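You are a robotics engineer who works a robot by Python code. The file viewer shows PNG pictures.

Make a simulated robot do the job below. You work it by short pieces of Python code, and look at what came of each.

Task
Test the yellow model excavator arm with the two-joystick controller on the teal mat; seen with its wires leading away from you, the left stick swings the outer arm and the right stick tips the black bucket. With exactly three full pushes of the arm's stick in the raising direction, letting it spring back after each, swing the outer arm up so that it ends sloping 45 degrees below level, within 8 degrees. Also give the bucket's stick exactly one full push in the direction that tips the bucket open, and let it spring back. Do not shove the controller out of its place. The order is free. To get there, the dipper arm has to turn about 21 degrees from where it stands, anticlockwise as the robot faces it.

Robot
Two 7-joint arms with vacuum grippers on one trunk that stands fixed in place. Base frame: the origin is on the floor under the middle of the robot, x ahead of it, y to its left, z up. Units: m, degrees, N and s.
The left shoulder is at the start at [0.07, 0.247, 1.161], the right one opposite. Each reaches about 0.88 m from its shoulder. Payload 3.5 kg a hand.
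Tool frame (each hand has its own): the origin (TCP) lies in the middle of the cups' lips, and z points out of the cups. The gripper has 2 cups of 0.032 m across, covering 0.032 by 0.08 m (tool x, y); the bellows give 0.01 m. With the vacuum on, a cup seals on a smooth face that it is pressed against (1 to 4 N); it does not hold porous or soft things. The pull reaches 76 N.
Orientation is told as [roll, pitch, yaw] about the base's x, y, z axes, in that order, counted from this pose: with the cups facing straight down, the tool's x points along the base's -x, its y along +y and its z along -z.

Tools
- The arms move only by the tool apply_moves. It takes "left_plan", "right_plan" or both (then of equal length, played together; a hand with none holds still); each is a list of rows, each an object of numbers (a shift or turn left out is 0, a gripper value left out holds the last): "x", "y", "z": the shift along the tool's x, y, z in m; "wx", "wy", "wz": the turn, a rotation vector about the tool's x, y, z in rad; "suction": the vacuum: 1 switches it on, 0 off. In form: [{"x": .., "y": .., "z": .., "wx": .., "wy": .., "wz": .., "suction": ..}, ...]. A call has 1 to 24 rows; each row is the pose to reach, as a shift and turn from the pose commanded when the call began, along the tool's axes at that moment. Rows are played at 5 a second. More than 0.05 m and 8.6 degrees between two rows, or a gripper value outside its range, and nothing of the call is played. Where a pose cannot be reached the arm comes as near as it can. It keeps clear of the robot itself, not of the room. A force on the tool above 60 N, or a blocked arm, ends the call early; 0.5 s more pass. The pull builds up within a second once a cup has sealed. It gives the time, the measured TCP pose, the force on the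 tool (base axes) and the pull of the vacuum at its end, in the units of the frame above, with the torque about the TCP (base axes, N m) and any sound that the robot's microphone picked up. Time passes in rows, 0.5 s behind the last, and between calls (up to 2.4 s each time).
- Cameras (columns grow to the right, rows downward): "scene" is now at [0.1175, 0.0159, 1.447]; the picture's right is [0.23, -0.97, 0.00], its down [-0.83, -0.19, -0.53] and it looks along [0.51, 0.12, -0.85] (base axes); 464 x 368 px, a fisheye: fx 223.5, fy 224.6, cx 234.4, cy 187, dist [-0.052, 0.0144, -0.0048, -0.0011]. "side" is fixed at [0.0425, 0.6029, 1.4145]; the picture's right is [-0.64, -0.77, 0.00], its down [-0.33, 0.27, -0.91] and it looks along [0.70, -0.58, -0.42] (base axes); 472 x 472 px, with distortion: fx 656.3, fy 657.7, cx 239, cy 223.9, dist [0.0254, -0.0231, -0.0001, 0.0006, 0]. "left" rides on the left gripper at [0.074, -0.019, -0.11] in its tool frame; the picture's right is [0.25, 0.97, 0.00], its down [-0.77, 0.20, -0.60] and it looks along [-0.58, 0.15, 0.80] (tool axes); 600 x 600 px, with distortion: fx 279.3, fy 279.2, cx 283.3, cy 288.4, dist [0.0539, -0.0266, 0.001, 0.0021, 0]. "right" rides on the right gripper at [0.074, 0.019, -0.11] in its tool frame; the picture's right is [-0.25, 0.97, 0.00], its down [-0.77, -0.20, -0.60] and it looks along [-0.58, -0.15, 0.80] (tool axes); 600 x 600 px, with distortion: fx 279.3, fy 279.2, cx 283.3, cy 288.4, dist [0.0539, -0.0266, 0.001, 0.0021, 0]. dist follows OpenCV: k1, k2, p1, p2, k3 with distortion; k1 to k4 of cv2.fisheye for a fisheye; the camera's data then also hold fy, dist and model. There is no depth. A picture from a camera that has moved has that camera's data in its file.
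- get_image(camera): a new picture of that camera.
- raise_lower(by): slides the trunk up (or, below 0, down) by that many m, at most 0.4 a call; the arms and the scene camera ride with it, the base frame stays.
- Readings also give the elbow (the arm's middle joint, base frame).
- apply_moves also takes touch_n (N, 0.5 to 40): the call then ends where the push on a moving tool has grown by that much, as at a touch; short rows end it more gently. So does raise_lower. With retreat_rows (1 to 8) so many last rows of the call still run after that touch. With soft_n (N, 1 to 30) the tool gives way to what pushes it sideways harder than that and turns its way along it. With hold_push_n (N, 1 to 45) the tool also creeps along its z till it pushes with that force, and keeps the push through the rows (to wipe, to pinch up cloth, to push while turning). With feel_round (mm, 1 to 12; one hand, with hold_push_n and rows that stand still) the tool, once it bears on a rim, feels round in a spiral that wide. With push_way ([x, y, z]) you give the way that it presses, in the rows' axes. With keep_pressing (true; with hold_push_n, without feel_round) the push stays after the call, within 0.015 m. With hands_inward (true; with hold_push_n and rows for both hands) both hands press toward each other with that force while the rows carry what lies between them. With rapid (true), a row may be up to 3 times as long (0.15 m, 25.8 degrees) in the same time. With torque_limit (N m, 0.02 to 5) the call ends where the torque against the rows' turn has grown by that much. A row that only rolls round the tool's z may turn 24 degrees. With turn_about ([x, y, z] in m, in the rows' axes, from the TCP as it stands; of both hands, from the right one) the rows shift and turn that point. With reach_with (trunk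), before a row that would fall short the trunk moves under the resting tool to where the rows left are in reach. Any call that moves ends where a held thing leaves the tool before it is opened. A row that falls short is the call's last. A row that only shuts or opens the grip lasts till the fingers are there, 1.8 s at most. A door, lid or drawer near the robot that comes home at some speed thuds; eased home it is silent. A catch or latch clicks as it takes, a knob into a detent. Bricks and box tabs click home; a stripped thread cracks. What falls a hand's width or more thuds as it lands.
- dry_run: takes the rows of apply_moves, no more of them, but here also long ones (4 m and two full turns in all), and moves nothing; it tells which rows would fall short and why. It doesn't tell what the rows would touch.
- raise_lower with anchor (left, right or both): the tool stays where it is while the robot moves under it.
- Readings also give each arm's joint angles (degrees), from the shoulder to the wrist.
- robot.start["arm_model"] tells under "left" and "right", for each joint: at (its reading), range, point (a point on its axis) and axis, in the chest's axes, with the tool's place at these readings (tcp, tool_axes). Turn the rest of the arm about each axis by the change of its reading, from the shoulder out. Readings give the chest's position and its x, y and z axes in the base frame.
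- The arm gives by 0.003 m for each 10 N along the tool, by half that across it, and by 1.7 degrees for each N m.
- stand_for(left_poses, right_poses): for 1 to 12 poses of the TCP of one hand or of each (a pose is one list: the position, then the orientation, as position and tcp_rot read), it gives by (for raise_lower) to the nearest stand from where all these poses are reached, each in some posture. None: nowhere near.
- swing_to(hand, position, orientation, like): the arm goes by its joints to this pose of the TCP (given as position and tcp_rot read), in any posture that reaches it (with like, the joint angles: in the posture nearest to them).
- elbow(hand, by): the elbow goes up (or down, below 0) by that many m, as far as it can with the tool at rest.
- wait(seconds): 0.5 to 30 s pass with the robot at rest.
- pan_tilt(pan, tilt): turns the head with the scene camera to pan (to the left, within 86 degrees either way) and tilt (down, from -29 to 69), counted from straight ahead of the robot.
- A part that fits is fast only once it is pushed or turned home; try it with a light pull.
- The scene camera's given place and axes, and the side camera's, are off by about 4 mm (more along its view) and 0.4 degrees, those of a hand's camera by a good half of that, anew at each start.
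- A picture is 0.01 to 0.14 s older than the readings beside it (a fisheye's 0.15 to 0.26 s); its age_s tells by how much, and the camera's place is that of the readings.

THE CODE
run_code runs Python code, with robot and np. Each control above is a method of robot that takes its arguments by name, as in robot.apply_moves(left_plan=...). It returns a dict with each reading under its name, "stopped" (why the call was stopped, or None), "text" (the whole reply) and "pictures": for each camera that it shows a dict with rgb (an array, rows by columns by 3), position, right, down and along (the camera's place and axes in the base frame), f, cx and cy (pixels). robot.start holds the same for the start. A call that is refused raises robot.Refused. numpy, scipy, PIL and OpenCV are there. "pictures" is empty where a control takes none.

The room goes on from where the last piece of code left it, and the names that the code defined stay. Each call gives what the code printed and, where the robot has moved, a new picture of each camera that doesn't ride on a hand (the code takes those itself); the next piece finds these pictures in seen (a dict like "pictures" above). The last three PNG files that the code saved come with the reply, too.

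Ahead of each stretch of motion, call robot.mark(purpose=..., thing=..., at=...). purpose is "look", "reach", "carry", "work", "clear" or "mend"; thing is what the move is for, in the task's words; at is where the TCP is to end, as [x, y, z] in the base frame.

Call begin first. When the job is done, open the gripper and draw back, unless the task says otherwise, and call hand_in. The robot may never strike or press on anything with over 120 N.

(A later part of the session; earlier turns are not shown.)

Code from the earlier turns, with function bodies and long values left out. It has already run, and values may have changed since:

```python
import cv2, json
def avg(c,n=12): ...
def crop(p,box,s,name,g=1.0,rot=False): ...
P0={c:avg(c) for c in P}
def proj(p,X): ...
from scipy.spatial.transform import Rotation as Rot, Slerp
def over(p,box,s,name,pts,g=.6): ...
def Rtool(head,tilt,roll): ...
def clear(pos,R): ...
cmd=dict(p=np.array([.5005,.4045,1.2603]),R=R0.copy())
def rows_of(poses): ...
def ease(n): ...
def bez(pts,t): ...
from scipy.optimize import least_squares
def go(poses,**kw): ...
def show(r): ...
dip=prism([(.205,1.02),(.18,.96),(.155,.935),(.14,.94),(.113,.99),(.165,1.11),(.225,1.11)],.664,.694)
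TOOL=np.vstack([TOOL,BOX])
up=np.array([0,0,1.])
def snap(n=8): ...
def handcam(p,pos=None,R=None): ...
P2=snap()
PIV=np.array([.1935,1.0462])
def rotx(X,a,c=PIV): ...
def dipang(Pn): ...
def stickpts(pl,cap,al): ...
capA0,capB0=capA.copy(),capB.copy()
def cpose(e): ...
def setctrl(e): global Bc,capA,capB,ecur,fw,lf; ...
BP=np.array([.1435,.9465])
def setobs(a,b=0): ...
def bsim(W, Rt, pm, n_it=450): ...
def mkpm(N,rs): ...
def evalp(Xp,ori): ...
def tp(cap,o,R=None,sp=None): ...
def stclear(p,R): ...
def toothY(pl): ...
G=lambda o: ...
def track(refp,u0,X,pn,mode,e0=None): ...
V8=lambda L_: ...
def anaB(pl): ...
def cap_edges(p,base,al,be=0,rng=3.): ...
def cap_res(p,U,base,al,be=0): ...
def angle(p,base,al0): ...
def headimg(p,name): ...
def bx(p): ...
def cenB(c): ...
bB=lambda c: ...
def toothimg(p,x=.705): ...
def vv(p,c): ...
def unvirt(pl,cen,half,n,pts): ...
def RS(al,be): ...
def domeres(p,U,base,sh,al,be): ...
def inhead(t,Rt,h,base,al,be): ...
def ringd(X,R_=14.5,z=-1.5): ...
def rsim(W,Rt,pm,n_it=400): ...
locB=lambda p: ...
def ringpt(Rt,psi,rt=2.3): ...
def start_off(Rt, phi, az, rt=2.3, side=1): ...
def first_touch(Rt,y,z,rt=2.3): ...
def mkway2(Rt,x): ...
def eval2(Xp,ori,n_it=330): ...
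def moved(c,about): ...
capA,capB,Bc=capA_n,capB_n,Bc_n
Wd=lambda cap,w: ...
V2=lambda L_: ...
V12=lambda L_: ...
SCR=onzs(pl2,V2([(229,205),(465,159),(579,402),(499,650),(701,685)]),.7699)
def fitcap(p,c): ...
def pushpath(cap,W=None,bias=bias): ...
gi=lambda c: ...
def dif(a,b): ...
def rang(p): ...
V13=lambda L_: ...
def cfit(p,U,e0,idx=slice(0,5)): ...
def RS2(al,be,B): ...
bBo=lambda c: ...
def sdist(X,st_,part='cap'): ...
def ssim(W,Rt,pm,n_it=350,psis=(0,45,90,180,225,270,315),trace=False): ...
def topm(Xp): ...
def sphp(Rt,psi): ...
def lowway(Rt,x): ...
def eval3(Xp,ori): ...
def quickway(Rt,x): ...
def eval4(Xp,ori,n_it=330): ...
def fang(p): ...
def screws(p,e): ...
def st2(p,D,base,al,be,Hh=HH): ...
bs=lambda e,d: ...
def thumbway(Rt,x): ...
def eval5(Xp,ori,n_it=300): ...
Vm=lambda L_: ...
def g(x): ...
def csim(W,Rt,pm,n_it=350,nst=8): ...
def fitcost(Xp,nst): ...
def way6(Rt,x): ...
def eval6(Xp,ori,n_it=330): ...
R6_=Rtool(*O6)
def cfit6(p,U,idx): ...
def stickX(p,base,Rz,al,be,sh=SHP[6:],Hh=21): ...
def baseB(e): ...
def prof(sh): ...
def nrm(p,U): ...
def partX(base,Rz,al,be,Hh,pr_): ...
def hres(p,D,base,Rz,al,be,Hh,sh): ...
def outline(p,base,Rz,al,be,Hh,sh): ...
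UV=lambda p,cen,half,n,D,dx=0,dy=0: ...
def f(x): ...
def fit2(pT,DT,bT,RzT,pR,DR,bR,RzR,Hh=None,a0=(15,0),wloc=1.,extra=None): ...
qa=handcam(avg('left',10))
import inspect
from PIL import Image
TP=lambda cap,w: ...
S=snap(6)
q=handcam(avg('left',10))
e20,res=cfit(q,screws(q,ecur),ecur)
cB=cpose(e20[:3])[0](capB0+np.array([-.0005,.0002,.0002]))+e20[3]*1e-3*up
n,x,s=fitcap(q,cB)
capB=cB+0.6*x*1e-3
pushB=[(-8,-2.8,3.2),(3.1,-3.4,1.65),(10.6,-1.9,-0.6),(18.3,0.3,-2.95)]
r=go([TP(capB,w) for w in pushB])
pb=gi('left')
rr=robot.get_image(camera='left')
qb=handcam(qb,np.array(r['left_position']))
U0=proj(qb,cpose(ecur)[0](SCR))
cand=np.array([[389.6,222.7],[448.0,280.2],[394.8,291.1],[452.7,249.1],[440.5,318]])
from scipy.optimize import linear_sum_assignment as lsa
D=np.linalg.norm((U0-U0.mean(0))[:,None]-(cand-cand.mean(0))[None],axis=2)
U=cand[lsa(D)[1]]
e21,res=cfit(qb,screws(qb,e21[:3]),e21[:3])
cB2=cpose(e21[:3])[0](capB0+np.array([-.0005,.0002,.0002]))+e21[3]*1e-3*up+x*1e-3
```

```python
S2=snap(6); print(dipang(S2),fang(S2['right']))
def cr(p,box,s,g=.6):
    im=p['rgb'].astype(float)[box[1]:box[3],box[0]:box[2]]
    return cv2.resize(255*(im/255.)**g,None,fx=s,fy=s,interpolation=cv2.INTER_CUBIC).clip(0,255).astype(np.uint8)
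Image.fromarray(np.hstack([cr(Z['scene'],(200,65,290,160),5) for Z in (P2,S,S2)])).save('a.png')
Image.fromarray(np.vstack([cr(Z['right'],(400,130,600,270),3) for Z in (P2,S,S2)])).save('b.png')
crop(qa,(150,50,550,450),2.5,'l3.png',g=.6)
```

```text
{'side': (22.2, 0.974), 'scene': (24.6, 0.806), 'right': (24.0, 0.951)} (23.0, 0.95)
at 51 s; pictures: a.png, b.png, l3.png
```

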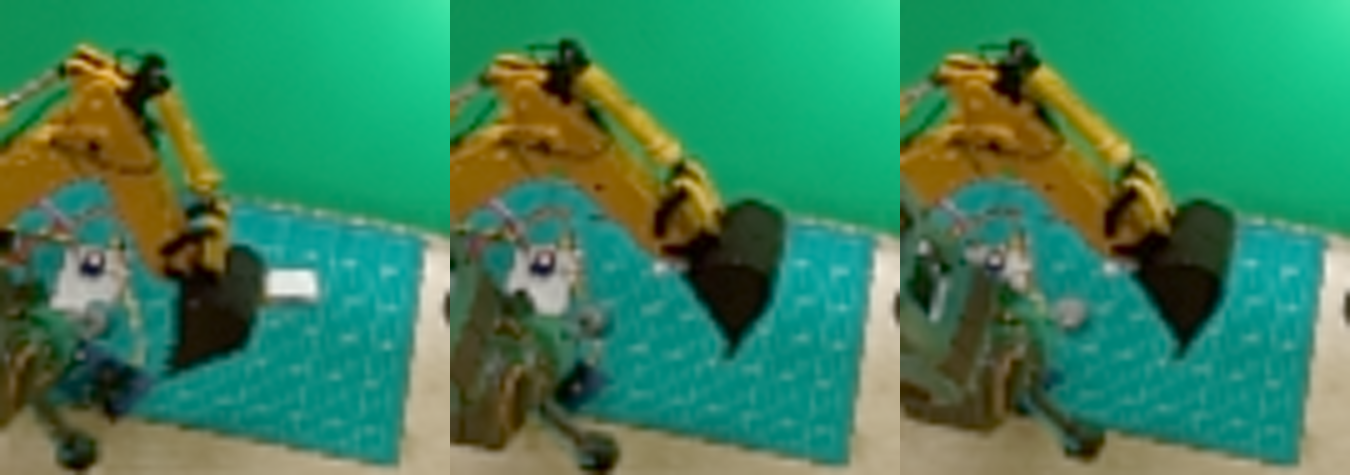

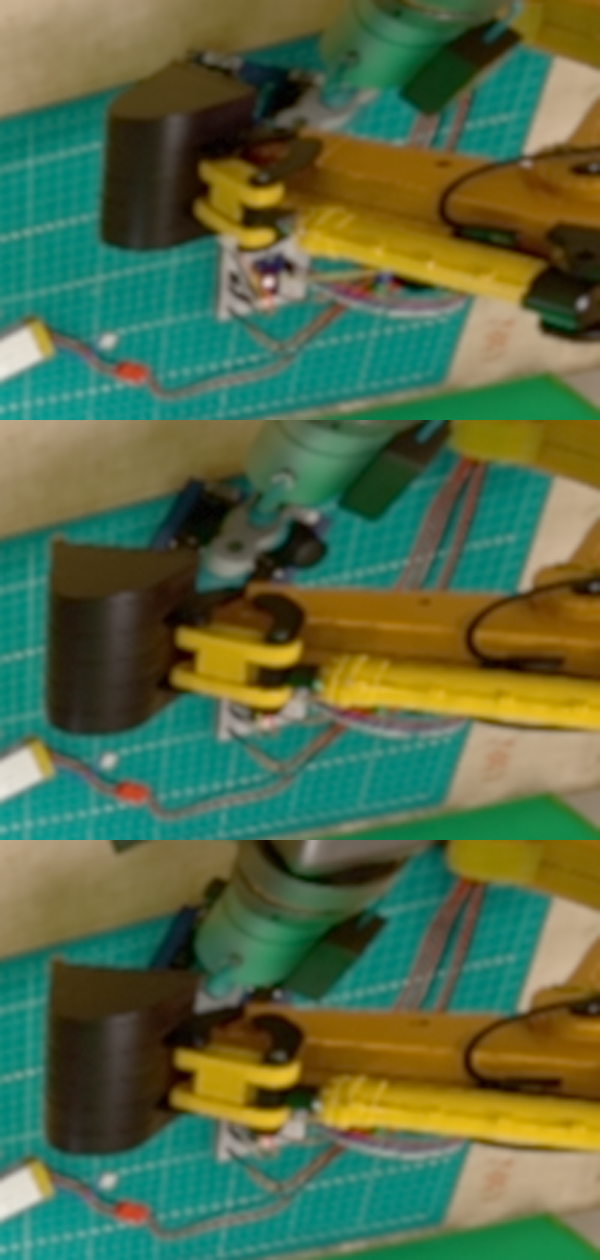

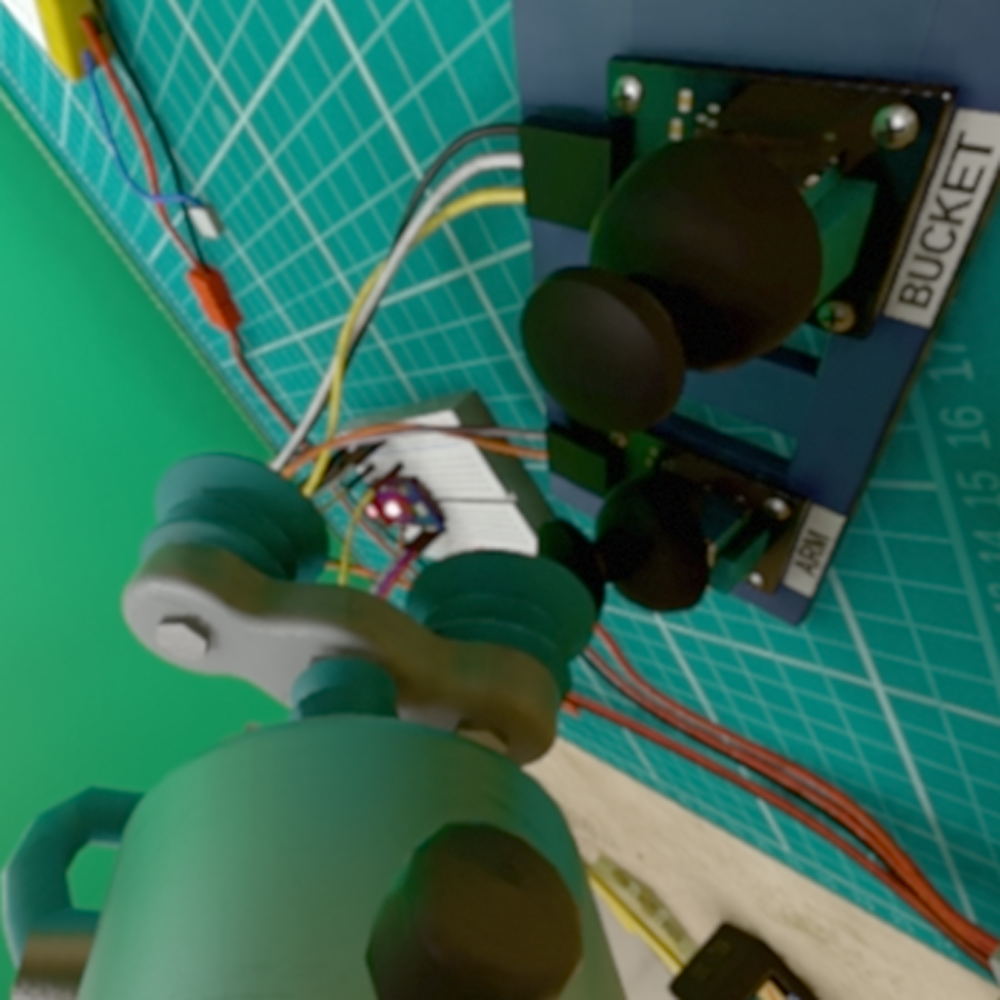

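```python
setctrl(e21[:3]); capB=np.r_[cB2[:2],0.7967]; s45=sphp(Bc@R6_,45)
print('rim now',Bc@(cmd['p']-capB)*1e3+s45)
out=[TP(capB,w) for w in[(8,0.5,0.8),(2,-0.5,4.6),(-7,-1,9.5)]]
p0=out[-1][0]; pe=np.array([0.54,0.225,0.98]); Re=Rtool(-4,30,25)
sl=Slerp([0,1],Rot.from_matrix([R6_,Re]))
for t in ease(10):
    out.append((bez([p0,p0+np.array([-.06,.015,.03]),pe+np.array([.05,-.01,-.06]),pe],t),sl(np.clip(t,0,1)**1.3).as_matrix()))
setobs(23,7)
prev=(cmd['p'],cmd['R'])
for p in out:
    print(p[0],round(np.linalg.norm(p[0]-prev[0]),3),round(np.degrees(Rot.from_matrix(prev[1].T@p[1]).magnitude()),1),clear(*p),stclear(*p),round((p[0]+TOOL@p[1].T)[:,2].min(),3)); prev=p
print(robot.dry_run(left_plan=rows_of(out))['text'])
```

```text
rim now [12.9329  1.3962 -3.15  ]
[0.7322 0.1764 0.8227] 0.006 0.0 {'boom': 0.069, 'dip': 0.058, 'buck': 0.057, 'vise': 0.118} [0.0331, 0.001] 0.795
[0.7264 0.1782 0.8265] 0.007 0.0 {'boom': 0.069, 'dip': 0.059, 'buck': 0.059, 'vise': 0.117} [0.034, 0.0008] 0.799
[0.7181 0.1817 0.8314] 0.01 0.0 {'boom': 0.067, 'dip': 0.063, 'buck': 0.065, 'vise': 0.115} [0.0367, 0.0045] 0.803
[0.7124 0.1831 0.8343] 0.007 0.4 {'boom': 0.064, 'dip': 0.065, 'buck': 0.069, 'vise': 0.114} [0.0401, 0.0091] 0.806
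[0.6984 0.1867 0.8421] 0.016 1.5 {'boom': 0.06, 'dip': 0.065, 'buck': 0.079, 'vise': 0.11} [0.0513, 0.0243] 0.815
[0.6758 0.1924 0.8563] 0.027 3.0 {'boom': 0.057, 'dip': 0.064, 'buck': 0.088, 'vise': 0.106} [0.0745, 0.0526] 0.83
[0.6504 0.1989 0.8743] 0.032 4.0 {'boom': 0.053, 'dip': 0.066, 'buck': 0.089, 'vise': 0.104} [0.1042, 0.086] 0.85
[0.6253 0.2052 0.8944] 0.033 4.5 {'boom': 0.054, 'dip': 0.065, 'buck': 0.089, 'vise': 0.105} [0.1364, 0.1203] 0.872
[0.6007 0.2113 0.9162] 0.033 4.9 {'boom': 0.068, 'dip': 0.069, 'buck': 0.092, 'vise': 0.111} [0.1696, 0.1544] 0.896
[0.577  0.2169 0.9392] 0.033 5.2 {'boom': 0.084, 'dip': 0.079, 'buck': 0.102, 'vise': 0.112} [0.2028, 0.1875] 0.921
[0.5568 0.2215 0.9606] 0.03 4.9 {'boom': 0.092, 'dip': 0.092, 'buck': 0.117, 'vise': 0.12} [0.2322, 0.2156] 0.945
[0.5448 0.224  0.9743] 0.018 3.2 {'boom': 0.1, 'dip': 0.101, 'buck': 0.127, 'vise': 0.129} [0.2503, 0.2325] 0.961
[0.54  0.225 0.98 ] 0.007 1.3 {'boom': 0.103, 'dip': 0.105, 'buck': 0.132, 'vise': 0.133} [0.2577, 0.2393] 0.967
every row is in reach
at 51 s; pictures: scene, side
```

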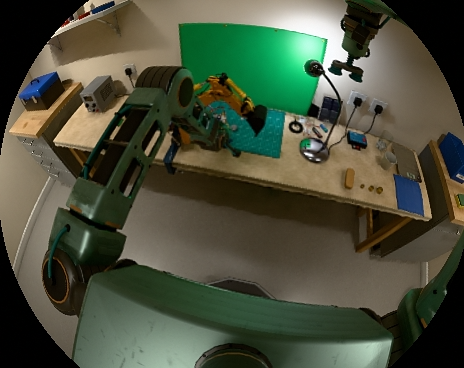

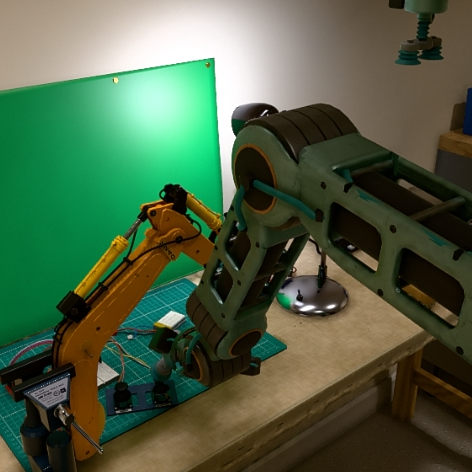

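```python
out=[TP(capB,w) for w in[(8,0.5,0.8),(2,-0.5,4.6),(-7,-1,9.5)]]
p0=out[-1][0]; pe=np.array([0.50,0.22,1.0]); Re=Rtool(-4,30,28)
sl=Slerp([0,1],Rot.from_matrix([R6_,Re]))
for t in ease(11):
    out.append((bez([p0,p0+np.array([-.07,.012,.03]),pe+np.array([.055,-.01,-.065]),pe],t),sl(np.clip(t,0,1)**1.5).as_matrix()))
assert min(min(clear(*p).values()) for p in out)>0.05
d=robot.dry_run(left_plan=rows_of(out))['text']; print(d); assert 'every row' in d
robot.mark(purpose='clear',thing="bucket's stick: let it spring back and draw the hand away",at=[float(v) for v in pe])
r=go(out); show(r); print(r.get('heard'))
S3=snap(8); print(dipang(S3),fang(S3['right']))
q3=handcam(avg('left',8))
crop(q3,(0,0,600,600),1.6,'l.png',g=.7)
crop(S3['right'],(380,100,600,300),4,'r.png',g=.7)
crop(S3['scene'],(150,55,300,185),6,'c.png',g=.7)
```

```text
every row is in reach
{'stopped': None, 'clock': 54.4, 'left_position': [0.5003, 0.2196, 1.0002], 'left_tcp_rot': [-15.2, -26.5, 27.6], 'left_force': [0.6, 0.8, -0.5], 'left_torque': [-0.01, 0.01, 0.02], 'chest position': [0.0012, 0.0008, 1.1613]} cmd [0.5  0.22 1.  ] [-15.1656 -26.198   27.5485]
None
{'side': (22.2, 0.973), 'scene': (23.8, 0.84), 'right': (23.6, 0.953)} (22.7, 0.95)
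at 54 s; pictures: scene, side, l.png, r.png, c.png
```

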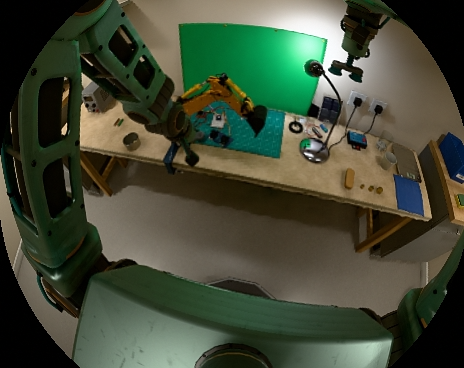

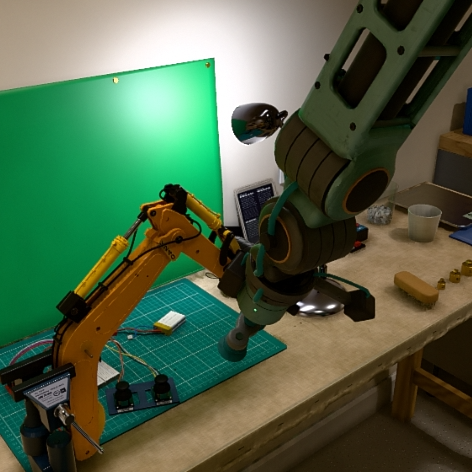

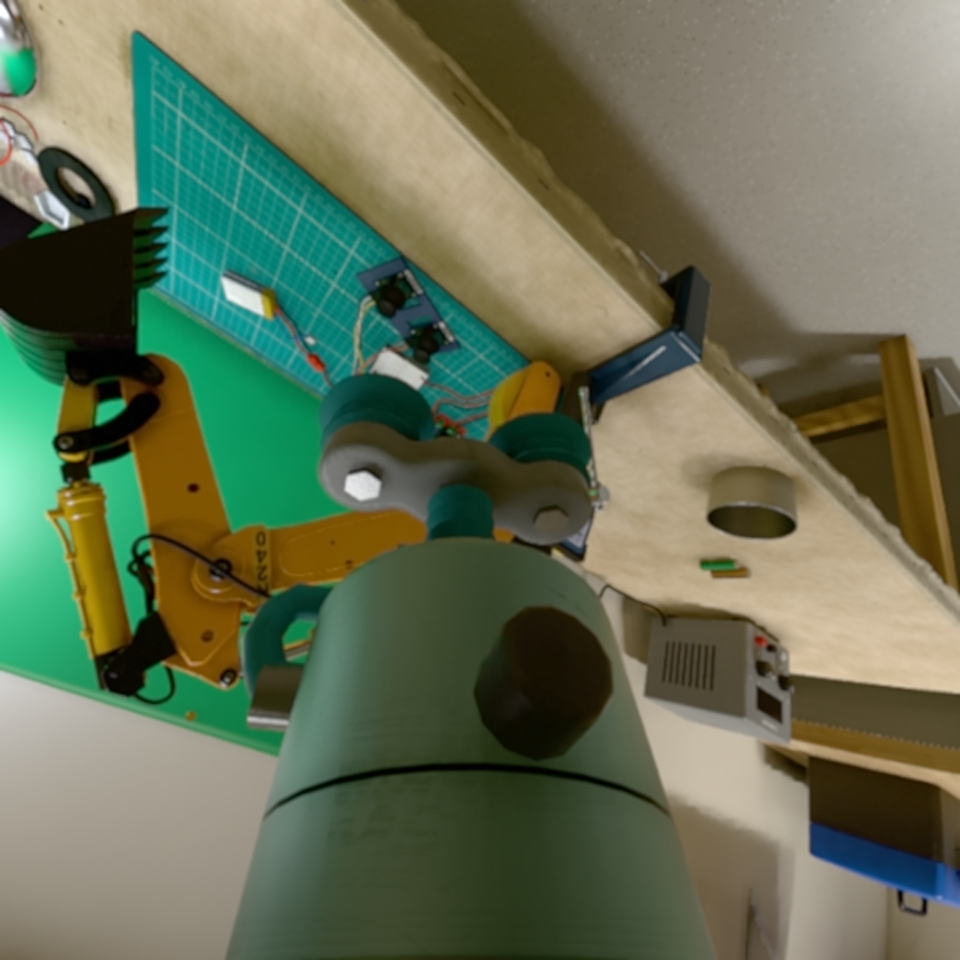

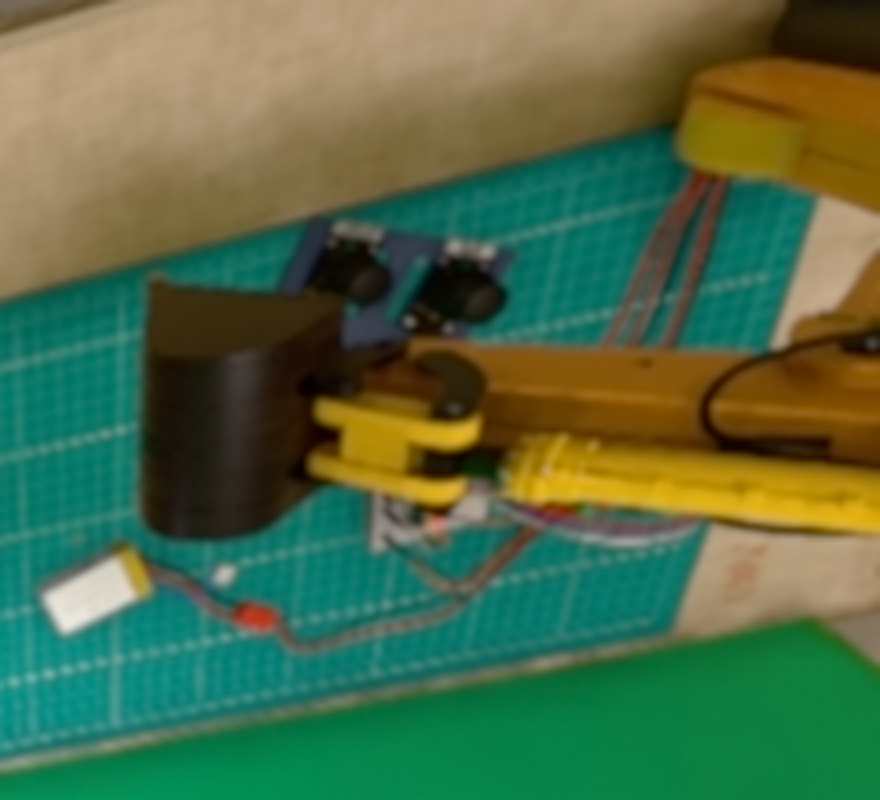

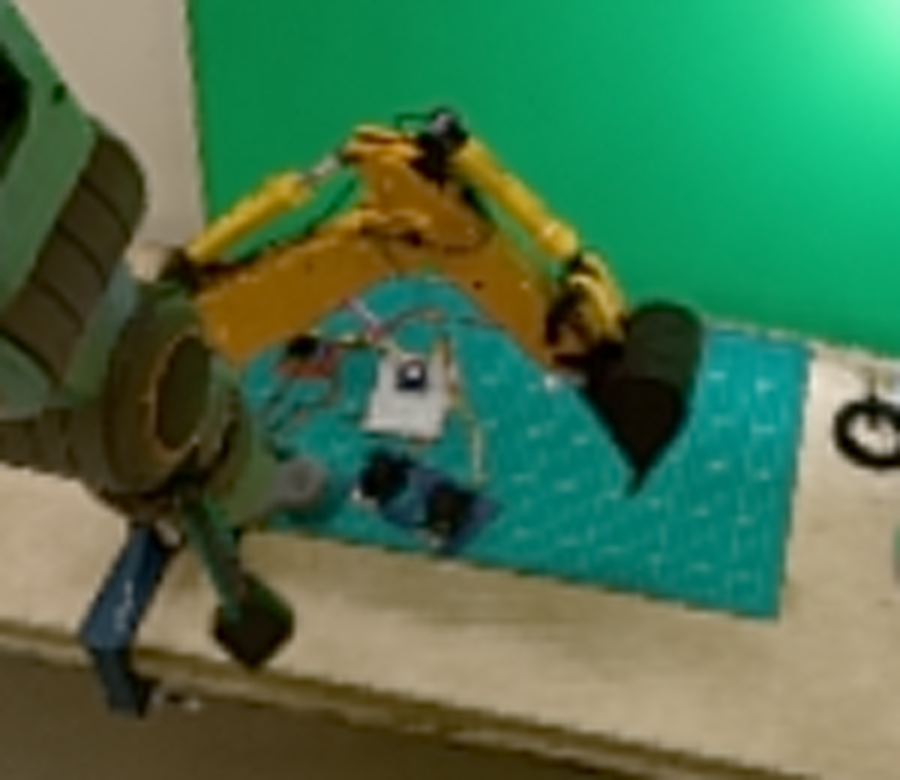

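```python
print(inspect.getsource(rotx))
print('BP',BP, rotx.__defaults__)
PV=np.array(rotx.__defaults__[0]) if rotx.__defaults__ and rotx.__defaults__[0] is not None else None
ax=np.cross(rotx(BP[None],10)[0]-BP,rotx(BP[None],20)[0]-BP); ax/=np.linalg.norm(ax); print(ax)
def onplane(p,u,P0_):
    s=least_squares(lambda X:np.r_[proj(p,X[None])[0]-u,1e4*(X-P0_)@ax],P0_); return s.x
for dx in (0,-0.015):
    c=np.array(BP)+np.array([dx,0,0])
    A=onplane(q3,np.array([220,571])/1.6,c);B=onplane(q3,np.array([147,373])/1.6,c)
    d=B-A; print(A,B,np.degrees(np.arctan2(-d[2],np.linalg.norm(d[:2]))))
Image.fromarray(np.vstack([cr(Z['side'],(85,350,205,430),7) for Z in (P0,S3)])).save('a.png')
Image.fromarray(np.hstack([cr(Z['scene'],(0,0,464,260),1.6,.8) for Z in (P0,S3)])).save('b.png')
```

```text
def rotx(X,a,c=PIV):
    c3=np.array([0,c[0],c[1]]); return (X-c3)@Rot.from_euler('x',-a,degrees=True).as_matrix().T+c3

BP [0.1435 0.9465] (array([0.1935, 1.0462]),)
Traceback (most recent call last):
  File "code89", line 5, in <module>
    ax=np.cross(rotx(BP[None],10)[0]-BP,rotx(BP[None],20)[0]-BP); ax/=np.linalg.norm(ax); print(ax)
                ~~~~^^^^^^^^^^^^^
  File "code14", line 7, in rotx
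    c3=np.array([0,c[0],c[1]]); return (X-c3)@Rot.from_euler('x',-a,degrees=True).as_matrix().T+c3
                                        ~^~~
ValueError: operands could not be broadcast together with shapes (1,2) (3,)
at 54 s; pictures: none, as the robot has not moved
```

```python
print(dip[:,0].min(),dip[:,0].max())
def onplane(p,u,x0):
    s=least_squares(lambda X:proj(p,np.r_[x0,X][None])[0]-u,np.array([.17,1.0])); return s.x
for x0 in (dip[:,0].min(),dip[:,0].min()+.01):
    A=onplane(q3,np.array([220,571])/1.6,x0);B=onplane(q3,np.array([147,373])/1.6,x0)
    d=B-A; print(A,B,np.linalg.norm(d),np.degrees(np.arctan2(-d[1],abs(d[0]))))
d=BP-PIV; print('start (model)',np.degrees(np.arctan2(-d[1],abs(d[0]))))
Image.fromarray(np.vstack([cr(Z['side'],(85,350,205,430),7) for Z in (P0,S3)])).save('a.png')
Image.fromarray(np.vstack([cr(Z['scene'],(0,30,464,230),2.4,.8) for Z in (P0,S3)])).save('b.png')
crop(q3,(10,190,190,450),4,'l.png',g=.55)
```

```text
0.664 0.694
[0.1942 1.0452] [0.1104 0.9723] 0.11107209095324876 40.98988465132847
[0.195  1.0443] [0.108  0.9688] 0.11520522831046223 40.989884651328445
start (model) 63.36602851192123
at 54 s; pictures: a.png, b.png, l.png
```

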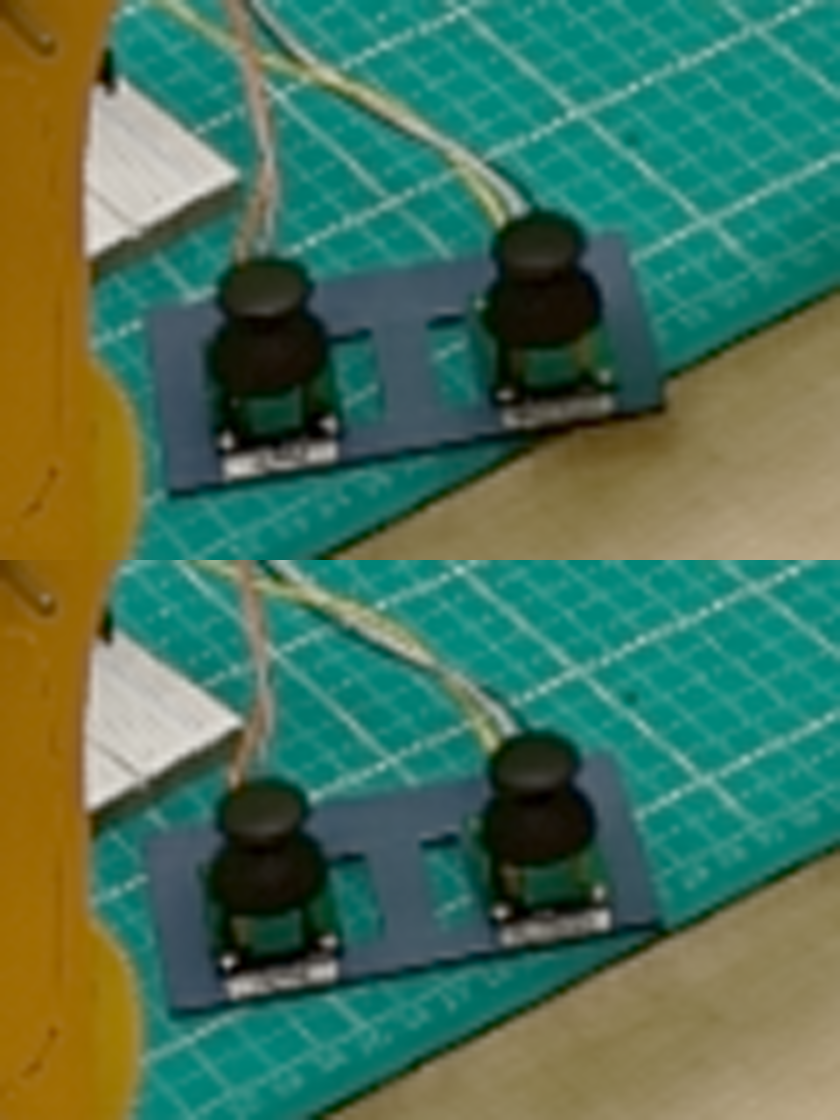

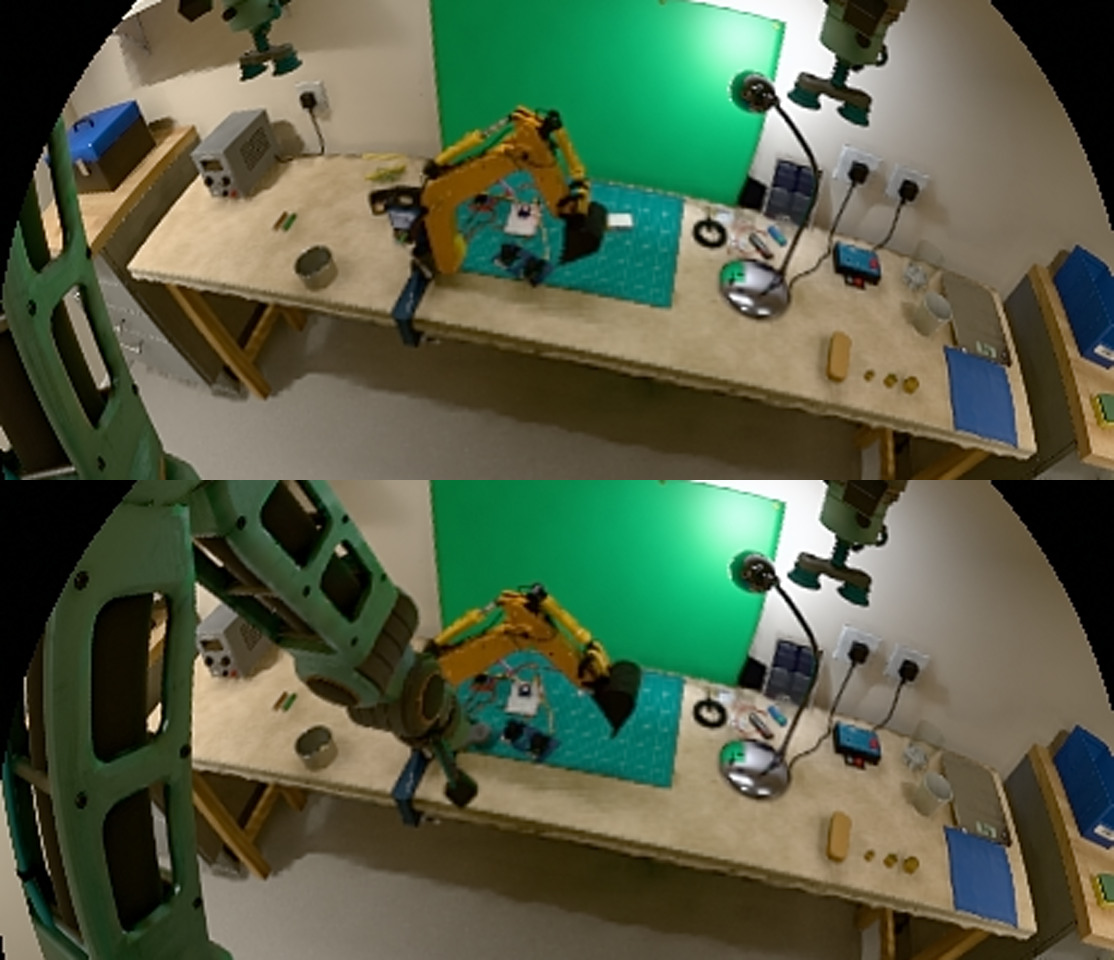

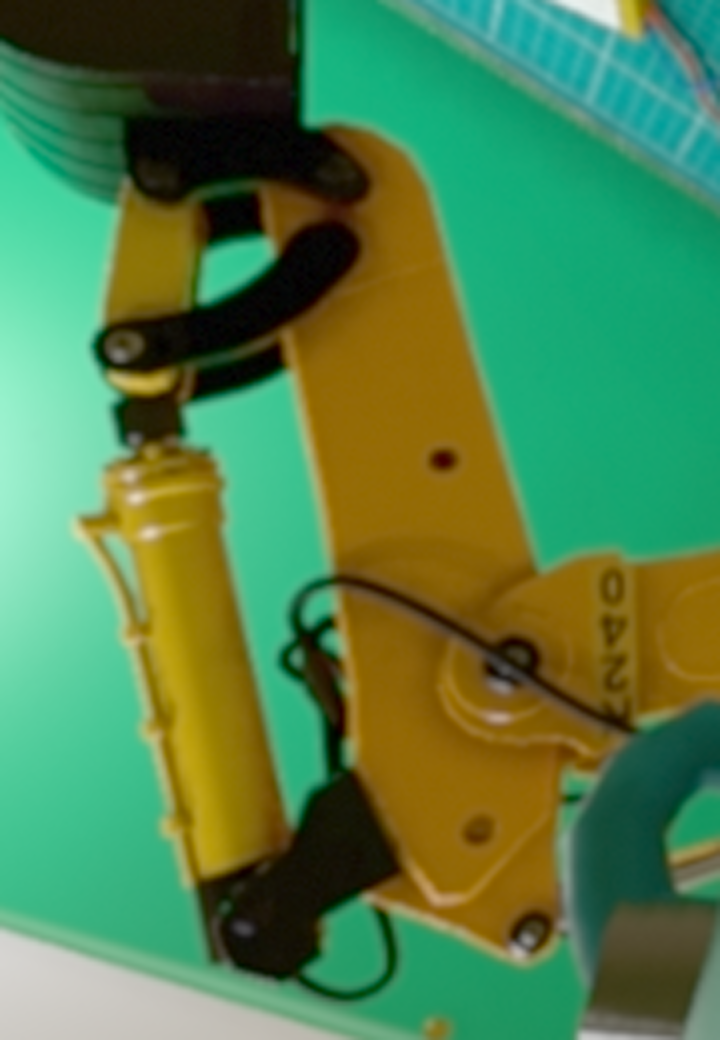

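Request:
hand_in()

```text
Handed in.
```

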